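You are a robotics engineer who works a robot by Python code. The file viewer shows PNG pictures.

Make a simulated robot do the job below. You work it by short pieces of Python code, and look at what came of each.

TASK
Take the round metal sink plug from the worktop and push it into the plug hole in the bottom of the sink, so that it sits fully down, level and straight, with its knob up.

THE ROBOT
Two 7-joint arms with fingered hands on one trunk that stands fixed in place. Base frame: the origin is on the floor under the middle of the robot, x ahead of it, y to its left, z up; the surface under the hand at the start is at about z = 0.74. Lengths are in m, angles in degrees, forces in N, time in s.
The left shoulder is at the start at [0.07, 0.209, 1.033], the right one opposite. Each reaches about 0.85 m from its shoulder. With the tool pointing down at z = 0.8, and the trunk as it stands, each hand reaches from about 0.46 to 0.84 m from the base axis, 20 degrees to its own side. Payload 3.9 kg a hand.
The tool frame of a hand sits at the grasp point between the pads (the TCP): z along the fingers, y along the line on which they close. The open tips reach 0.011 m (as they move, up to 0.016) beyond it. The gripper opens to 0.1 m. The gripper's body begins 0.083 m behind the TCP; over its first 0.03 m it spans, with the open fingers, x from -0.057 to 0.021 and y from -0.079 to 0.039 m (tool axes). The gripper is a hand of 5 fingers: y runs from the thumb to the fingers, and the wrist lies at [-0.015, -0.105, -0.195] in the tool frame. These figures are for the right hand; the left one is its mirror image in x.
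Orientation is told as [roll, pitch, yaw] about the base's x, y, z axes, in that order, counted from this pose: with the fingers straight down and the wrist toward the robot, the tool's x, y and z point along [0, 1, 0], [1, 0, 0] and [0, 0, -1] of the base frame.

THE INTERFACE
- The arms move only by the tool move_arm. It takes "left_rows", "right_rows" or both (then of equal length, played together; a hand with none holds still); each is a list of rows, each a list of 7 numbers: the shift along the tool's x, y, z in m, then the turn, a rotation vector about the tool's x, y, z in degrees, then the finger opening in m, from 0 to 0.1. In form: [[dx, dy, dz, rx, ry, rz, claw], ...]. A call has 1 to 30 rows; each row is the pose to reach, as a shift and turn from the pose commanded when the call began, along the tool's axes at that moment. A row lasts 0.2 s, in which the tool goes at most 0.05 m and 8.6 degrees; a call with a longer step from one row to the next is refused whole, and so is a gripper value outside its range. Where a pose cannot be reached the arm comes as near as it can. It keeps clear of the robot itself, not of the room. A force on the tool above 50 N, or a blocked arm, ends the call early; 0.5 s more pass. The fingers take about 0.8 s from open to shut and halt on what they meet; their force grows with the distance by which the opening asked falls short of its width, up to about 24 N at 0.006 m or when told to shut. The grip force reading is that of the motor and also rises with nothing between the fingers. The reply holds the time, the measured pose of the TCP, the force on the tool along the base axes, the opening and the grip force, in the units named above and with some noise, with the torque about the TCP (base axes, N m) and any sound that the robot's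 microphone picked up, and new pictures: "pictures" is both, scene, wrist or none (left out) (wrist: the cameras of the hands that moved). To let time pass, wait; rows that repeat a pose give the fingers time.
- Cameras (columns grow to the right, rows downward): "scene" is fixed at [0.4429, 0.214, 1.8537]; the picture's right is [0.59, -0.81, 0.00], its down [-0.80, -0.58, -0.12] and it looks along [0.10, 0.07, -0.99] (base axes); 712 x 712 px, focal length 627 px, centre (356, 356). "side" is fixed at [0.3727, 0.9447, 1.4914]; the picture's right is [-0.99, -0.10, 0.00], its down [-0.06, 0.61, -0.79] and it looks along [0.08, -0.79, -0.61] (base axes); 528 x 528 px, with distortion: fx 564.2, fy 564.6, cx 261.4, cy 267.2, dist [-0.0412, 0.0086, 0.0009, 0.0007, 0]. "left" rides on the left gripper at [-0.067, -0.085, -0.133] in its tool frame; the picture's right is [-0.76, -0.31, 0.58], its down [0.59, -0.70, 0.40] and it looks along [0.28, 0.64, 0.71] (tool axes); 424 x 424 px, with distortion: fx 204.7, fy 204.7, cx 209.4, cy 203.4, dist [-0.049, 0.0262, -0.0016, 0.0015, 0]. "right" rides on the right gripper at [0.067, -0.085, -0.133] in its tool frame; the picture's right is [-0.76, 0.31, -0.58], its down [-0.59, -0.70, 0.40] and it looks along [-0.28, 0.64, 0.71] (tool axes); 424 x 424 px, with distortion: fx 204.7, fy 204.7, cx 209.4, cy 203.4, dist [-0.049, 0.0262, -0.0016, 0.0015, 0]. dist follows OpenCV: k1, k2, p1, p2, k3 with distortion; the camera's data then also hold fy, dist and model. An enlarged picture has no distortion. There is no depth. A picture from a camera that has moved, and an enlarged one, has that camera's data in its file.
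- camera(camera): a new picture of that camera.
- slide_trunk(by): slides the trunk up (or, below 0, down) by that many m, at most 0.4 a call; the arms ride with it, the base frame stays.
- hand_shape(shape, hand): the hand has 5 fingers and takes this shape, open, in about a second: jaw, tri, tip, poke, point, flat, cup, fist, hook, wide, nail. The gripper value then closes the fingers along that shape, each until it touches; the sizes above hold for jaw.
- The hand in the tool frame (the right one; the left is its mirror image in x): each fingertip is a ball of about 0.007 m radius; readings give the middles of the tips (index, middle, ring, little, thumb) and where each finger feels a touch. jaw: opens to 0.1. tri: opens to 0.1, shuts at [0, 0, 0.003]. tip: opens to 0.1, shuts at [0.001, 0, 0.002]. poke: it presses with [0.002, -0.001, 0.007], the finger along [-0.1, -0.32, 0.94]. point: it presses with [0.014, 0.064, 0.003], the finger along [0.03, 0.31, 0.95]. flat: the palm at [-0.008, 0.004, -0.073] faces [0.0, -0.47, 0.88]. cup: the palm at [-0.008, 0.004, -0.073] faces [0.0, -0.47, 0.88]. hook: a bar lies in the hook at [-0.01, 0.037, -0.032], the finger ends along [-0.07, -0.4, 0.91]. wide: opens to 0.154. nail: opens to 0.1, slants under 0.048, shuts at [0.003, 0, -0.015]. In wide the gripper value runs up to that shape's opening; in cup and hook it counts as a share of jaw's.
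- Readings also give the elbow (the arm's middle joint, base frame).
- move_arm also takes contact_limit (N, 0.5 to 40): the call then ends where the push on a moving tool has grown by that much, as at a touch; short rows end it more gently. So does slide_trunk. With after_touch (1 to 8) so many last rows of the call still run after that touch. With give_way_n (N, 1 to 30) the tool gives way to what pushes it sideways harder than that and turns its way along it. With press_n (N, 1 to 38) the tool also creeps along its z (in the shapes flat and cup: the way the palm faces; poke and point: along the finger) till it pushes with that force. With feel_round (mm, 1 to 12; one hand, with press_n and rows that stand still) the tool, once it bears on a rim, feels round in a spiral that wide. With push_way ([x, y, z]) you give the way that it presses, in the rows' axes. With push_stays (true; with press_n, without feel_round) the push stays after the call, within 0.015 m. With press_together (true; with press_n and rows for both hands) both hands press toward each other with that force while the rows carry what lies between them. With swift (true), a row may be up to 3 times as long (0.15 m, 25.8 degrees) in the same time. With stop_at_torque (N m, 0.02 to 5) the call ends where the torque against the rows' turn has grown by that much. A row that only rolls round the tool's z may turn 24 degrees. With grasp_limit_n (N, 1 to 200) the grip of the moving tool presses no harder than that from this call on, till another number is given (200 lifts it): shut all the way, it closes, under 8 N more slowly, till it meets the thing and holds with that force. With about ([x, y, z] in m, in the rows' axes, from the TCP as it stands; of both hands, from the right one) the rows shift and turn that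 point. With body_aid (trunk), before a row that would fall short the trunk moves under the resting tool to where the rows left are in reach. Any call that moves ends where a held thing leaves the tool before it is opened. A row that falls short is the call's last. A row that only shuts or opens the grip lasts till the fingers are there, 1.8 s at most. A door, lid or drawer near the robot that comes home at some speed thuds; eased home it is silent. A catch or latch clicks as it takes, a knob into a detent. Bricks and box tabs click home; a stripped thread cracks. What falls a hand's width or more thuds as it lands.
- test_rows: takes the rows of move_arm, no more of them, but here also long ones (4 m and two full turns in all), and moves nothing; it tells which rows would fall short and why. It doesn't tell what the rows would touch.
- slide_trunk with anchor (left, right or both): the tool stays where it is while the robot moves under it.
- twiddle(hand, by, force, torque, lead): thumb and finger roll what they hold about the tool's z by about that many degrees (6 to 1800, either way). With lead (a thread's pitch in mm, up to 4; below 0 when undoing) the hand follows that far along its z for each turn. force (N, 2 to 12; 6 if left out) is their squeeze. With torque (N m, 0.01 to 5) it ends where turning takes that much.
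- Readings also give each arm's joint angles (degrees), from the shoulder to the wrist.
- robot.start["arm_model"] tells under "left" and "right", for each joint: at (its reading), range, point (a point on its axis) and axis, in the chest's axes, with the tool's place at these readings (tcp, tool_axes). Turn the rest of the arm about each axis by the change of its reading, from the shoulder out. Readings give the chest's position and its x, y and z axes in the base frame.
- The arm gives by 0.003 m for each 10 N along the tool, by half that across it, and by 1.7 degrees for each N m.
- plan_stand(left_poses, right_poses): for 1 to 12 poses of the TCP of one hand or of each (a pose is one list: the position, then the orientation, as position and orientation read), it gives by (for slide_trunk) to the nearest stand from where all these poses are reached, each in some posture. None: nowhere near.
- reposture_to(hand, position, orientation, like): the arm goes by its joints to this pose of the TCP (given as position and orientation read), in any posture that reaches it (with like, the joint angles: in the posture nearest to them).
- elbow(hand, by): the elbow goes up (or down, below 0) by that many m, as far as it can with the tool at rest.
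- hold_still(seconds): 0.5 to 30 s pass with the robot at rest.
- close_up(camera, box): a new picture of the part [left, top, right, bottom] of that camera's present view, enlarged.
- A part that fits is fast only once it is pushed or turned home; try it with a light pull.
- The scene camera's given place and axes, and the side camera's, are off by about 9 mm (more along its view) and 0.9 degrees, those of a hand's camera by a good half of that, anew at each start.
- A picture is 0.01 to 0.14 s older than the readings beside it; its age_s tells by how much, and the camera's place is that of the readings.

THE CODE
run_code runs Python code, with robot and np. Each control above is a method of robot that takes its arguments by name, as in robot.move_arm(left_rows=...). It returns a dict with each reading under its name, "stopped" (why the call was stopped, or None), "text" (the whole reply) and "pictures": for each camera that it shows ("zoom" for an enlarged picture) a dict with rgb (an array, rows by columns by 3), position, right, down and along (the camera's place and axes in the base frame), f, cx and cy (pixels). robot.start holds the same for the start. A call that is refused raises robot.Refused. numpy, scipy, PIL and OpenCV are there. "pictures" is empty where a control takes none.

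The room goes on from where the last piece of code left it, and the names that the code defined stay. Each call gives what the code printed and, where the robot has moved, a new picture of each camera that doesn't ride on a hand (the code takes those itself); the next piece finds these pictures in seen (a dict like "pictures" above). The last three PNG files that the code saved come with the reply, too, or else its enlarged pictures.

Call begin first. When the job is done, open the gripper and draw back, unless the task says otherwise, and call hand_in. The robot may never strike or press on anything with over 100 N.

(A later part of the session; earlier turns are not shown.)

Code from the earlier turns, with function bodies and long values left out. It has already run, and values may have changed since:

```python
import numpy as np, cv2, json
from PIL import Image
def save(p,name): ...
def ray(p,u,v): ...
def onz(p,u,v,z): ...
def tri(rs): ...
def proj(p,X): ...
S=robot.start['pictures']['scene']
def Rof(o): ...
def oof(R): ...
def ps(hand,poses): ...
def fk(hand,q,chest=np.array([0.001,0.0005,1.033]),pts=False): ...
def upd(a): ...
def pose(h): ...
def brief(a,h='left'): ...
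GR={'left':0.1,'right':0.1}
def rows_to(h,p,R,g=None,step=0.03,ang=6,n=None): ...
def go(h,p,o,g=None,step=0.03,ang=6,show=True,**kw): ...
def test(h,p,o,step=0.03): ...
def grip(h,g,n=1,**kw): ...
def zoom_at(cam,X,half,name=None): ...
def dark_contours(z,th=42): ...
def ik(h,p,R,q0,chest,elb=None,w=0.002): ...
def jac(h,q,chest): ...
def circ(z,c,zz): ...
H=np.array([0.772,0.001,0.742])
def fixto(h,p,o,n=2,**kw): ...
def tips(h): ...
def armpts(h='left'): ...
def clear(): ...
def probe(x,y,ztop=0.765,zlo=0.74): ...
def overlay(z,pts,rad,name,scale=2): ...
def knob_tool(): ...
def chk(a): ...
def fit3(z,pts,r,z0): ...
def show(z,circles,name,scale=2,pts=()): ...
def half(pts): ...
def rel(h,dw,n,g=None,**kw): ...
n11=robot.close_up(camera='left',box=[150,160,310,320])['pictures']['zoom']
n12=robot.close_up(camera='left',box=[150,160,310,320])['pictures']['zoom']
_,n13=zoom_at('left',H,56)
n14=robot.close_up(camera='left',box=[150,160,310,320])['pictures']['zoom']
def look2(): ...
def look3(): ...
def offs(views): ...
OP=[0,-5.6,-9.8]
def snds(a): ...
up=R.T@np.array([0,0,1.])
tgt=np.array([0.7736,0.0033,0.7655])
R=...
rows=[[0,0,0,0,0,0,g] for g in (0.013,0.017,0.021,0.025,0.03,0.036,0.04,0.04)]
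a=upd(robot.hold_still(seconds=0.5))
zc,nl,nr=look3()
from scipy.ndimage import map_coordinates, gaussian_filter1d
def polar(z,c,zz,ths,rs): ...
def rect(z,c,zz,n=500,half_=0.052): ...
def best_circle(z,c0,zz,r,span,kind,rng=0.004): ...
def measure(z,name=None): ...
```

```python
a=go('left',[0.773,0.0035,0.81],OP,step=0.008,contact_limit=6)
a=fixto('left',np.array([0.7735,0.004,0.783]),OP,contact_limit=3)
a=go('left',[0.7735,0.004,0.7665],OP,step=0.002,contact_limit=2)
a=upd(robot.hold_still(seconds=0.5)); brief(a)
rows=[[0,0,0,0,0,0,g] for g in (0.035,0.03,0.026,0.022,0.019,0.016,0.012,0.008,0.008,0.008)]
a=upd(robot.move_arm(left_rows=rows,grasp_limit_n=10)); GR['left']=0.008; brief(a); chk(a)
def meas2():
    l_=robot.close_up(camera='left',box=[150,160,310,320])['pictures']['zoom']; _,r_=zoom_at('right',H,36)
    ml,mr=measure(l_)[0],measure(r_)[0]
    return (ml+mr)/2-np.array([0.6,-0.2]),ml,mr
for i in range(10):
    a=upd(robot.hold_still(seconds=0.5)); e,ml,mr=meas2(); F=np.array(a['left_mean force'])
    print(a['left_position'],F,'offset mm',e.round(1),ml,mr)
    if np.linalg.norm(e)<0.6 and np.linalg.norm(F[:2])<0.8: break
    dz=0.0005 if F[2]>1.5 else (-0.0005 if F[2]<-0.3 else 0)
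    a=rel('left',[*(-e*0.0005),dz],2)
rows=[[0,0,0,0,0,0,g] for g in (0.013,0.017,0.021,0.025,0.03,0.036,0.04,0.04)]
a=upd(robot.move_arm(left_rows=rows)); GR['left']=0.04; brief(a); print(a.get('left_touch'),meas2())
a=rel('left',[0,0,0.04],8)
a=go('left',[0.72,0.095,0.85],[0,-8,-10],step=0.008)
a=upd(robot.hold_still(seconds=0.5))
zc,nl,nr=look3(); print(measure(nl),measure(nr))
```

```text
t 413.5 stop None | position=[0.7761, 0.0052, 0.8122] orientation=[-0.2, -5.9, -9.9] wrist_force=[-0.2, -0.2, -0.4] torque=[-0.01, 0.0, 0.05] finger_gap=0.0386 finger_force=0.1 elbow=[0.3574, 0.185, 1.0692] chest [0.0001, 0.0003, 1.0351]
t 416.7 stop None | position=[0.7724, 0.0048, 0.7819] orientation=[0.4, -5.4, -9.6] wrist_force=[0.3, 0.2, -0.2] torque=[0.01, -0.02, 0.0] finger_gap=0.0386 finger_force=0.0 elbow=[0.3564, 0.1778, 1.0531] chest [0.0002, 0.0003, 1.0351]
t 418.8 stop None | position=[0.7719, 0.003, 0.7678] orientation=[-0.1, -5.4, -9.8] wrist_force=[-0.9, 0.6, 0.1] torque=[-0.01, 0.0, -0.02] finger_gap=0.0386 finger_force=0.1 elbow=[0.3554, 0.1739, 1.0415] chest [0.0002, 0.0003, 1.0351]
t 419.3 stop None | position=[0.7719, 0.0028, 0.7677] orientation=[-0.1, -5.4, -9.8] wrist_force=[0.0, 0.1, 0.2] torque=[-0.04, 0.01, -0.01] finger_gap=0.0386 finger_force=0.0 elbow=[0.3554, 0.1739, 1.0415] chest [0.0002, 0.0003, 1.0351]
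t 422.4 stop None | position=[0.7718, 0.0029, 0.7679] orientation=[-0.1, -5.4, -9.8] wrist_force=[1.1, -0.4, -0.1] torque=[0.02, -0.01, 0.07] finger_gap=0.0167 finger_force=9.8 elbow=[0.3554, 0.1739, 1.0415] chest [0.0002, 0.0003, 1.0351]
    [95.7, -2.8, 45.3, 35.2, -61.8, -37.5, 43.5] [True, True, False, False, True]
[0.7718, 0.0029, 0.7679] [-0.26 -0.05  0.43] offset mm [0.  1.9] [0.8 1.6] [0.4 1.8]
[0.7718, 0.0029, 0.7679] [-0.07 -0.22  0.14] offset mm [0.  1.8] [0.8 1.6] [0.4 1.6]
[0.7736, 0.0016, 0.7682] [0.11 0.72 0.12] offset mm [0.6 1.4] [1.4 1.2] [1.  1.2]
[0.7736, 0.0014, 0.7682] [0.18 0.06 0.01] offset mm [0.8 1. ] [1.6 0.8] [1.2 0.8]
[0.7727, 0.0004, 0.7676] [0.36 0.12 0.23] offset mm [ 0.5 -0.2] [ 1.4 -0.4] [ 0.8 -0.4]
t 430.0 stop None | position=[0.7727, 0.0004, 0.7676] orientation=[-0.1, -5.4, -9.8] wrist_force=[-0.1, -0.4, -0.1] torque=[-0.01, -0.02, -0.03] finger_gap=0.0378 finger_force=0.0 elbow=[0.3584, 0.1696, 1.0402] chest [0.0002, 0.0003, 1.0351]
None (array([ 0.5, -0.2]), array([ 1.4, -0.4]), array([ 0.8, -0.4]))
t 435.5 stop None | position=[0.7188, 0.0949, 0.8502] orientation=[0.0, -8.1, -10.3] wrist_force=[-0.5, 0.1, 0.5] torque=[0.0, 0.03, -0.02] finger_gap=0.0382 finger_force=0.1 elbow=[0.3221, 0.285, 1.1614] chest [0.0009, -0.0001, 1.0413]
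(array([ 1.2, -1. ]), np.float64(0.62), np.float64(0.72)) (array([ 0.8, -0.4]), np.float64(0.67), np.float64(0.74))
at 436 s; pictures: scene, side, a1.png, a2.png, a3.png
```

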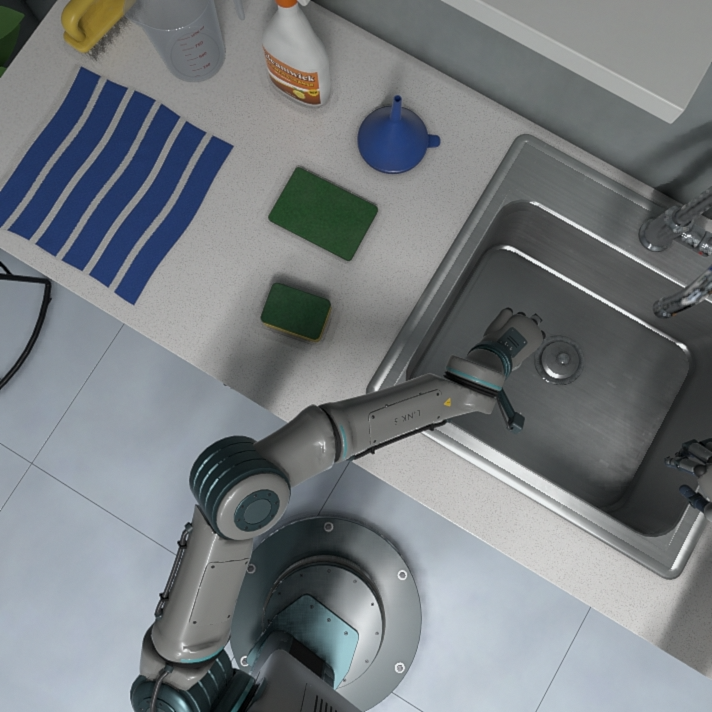

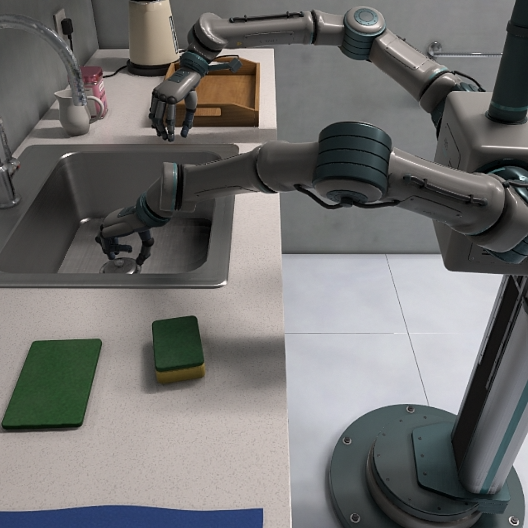

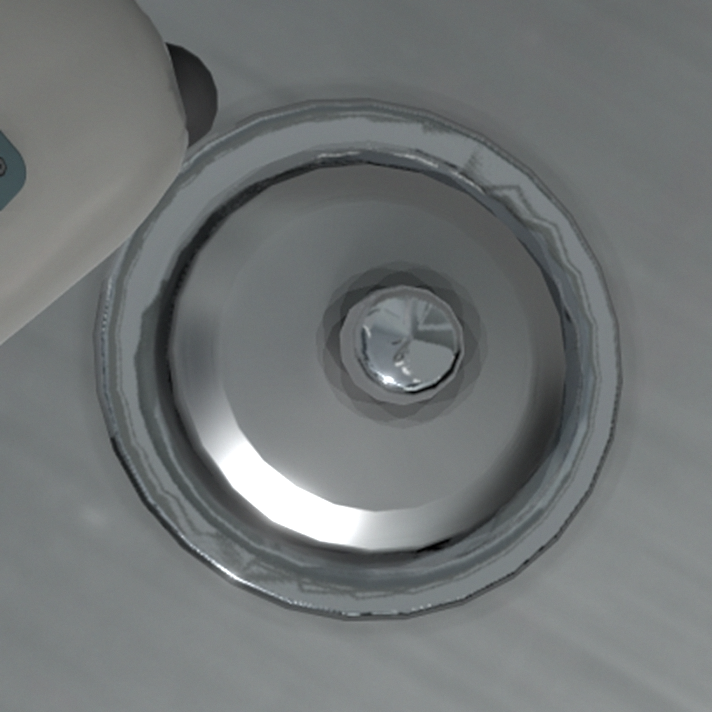

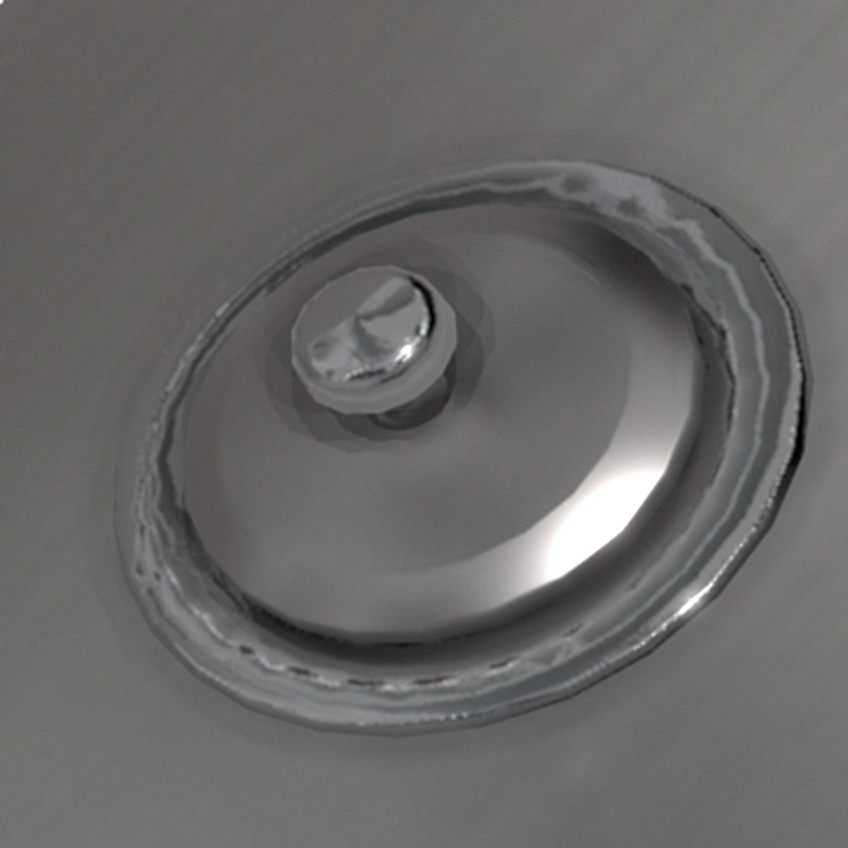

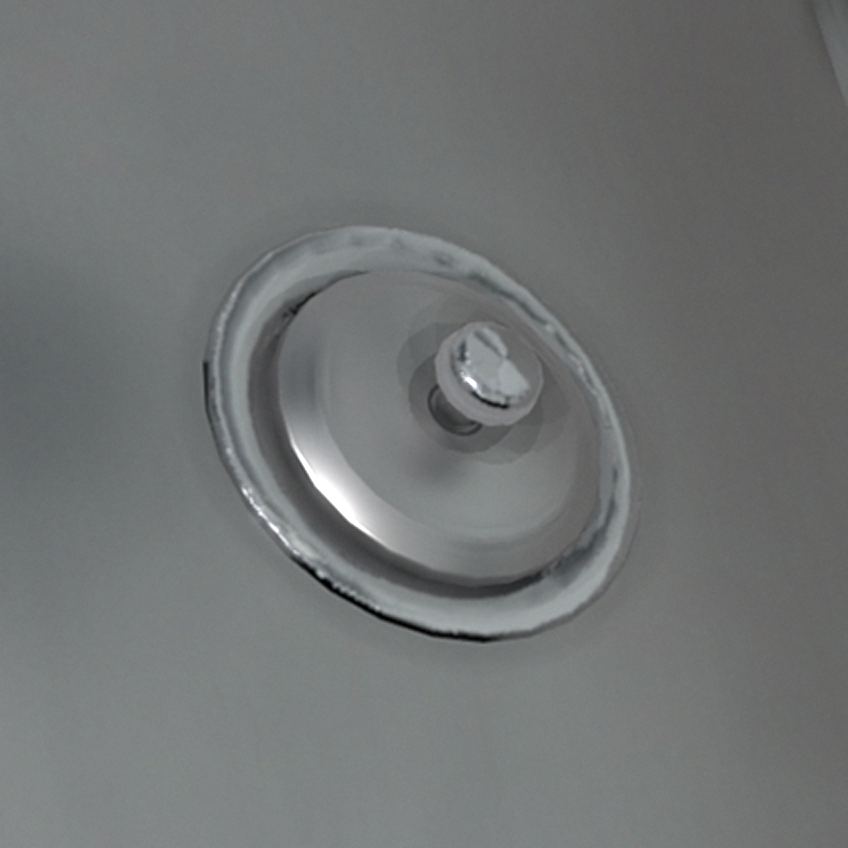

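```python
a=go('left',[0.68,0.13,1.0],[0,-8,-8],step=0.012)
a=go('left',[0.61,0.27,1.10],[0,-6,5],step=0.012,ang=2,g=0.1,grasp_limit_n=200)
a=go('right',[0.60,-0.22,1.12],[0,-5,45],step=0.012,ang=2,g=0.1)
a=upd(robot.hold_still(seconds=3)); brief(a); brief(a,'right')
_,zc=zoom_at('scene',[0.762,-0.0035,0.74],34); show(zc,[],'a1.png',1)
zs=robot.close_up(camera='side',box=[80,226,160,306])['pictures']['zoom']; save(zs,'a2.png')
now=robot.camera(camera='scene')['pictures']['scene']
Image.fromarray(((np.asarray(now['rgb']).astype(float)+np.asarray(S['rgb']))/2).astype(np.uint8)).save('a3.png')
```

```text
t 439.1 stop None | position=[0.682, 0.1282, 0.9998] orientation=[-0.3, -8.1, -7.7] wrist_force=[0.3, -0.3, 0.8] torque=[0.02, -0.02, -0.01] finger_gap=0.0382 finger_force=0.0 elbow=[0.2594, 0.331, 1.2191] chest [0.0008, -0.0001, 1.0413]
t 442.8 stop None | position=[0.6104, 0.2712, 1.1003] orientation=[0.2, -6.2, 5.0] wrist_force=[-0.1, 0.6, -0.4] torque=[0.01, -0.02, -0.02] finger_gap=0.0998 finger_force=0.1 elbow=[0.1728, 0.3968, 1.2317] chest [0.0009, -0.0001, 1.0408]
t 446.0 stop None | position=[0.6005, -0.2217, 1.119] orientation=[0.1, -5.0, 45.2] wrist_force=[-0.2, 0.0, 0.4] torque=[0.02, -0.02, 0.02] finger_gap=0.0986 finger_force=0.1 elbow=[0.207, -0.3911, 1.2173] chest [0.0007, -0.0001, 1.0408]
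t 449.0 stop None | position=[0.6106, 0.2711, 1.1001] orientation=[0.2, -6.2, 5.0] wrist_force=[-0.3, 0.1, 0.7] torque=[-0.04, 0.0, -0.01] finger_gap=0.0998 finger_force=0.0 elbow=[0.1728, 0.3968, 1.2317] chest [0.0009, -0.0001, 1.0408]
t 449.0 stop None | position=[0.6008, -0.2217, 1.1186] orientation=[0.1, -5.0, 45.2] wrist_force=[-0.3, 0.1, -0.3] torque=[0.03, -0.04, -0.01] finger_gap=0.0986 finger_force=0.1 elbow=[0.207, -0.3911, 1.2173] chest [0.0009, -0.0001, 1.0408]
at 449 s; pictures: scene, side, a1.png, a2.png, a3.png
```

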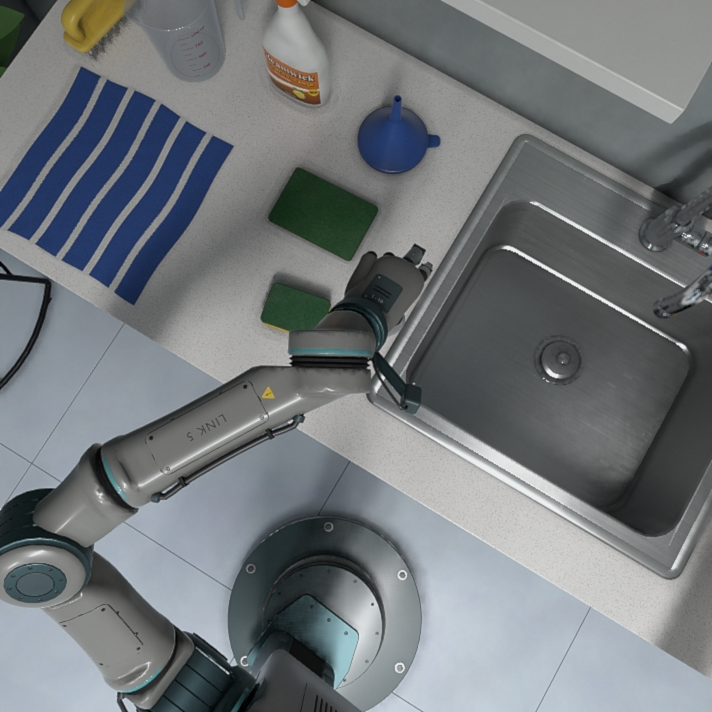

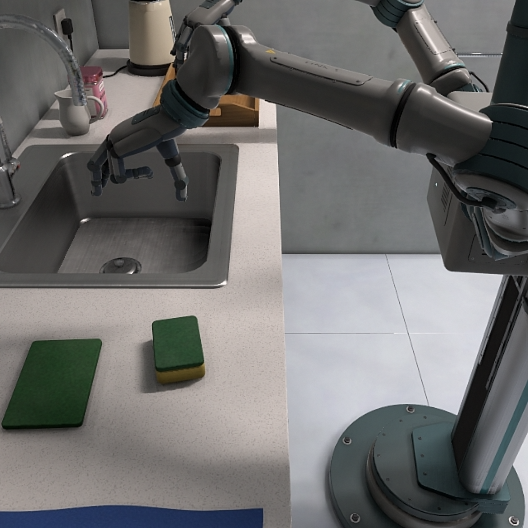

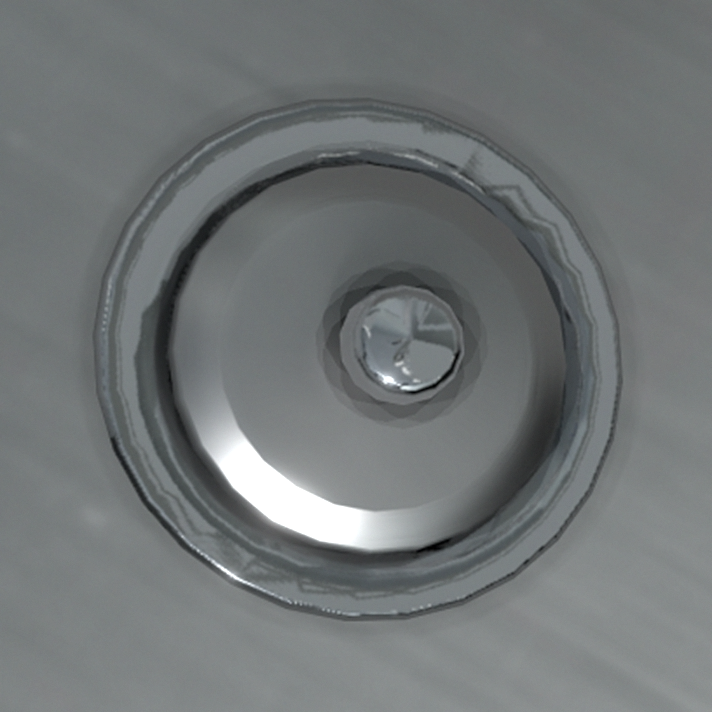

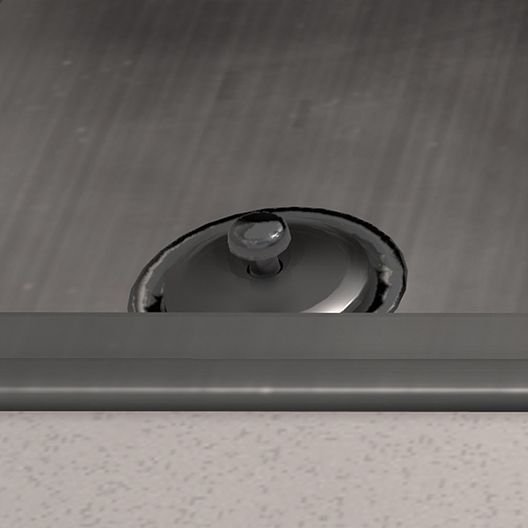

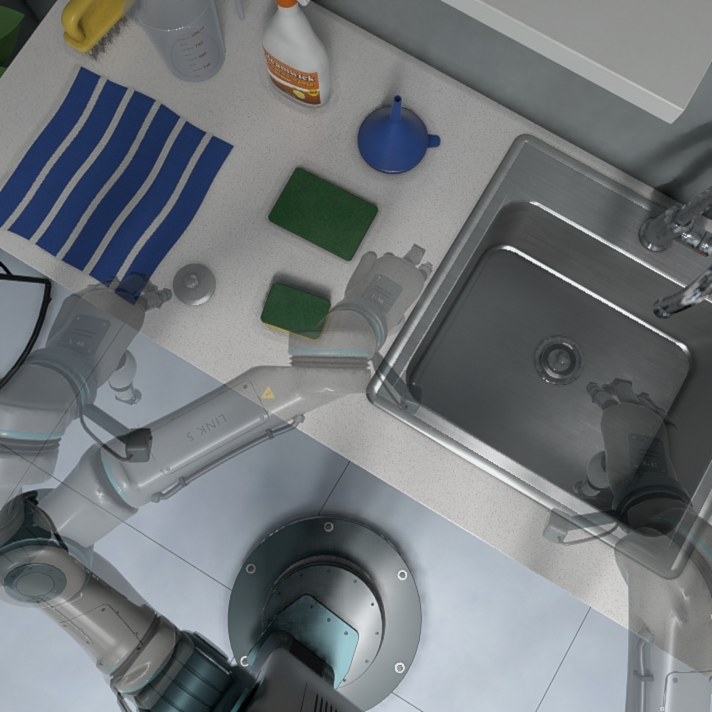

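Request:
hand_in()

```text
Handed in.
```

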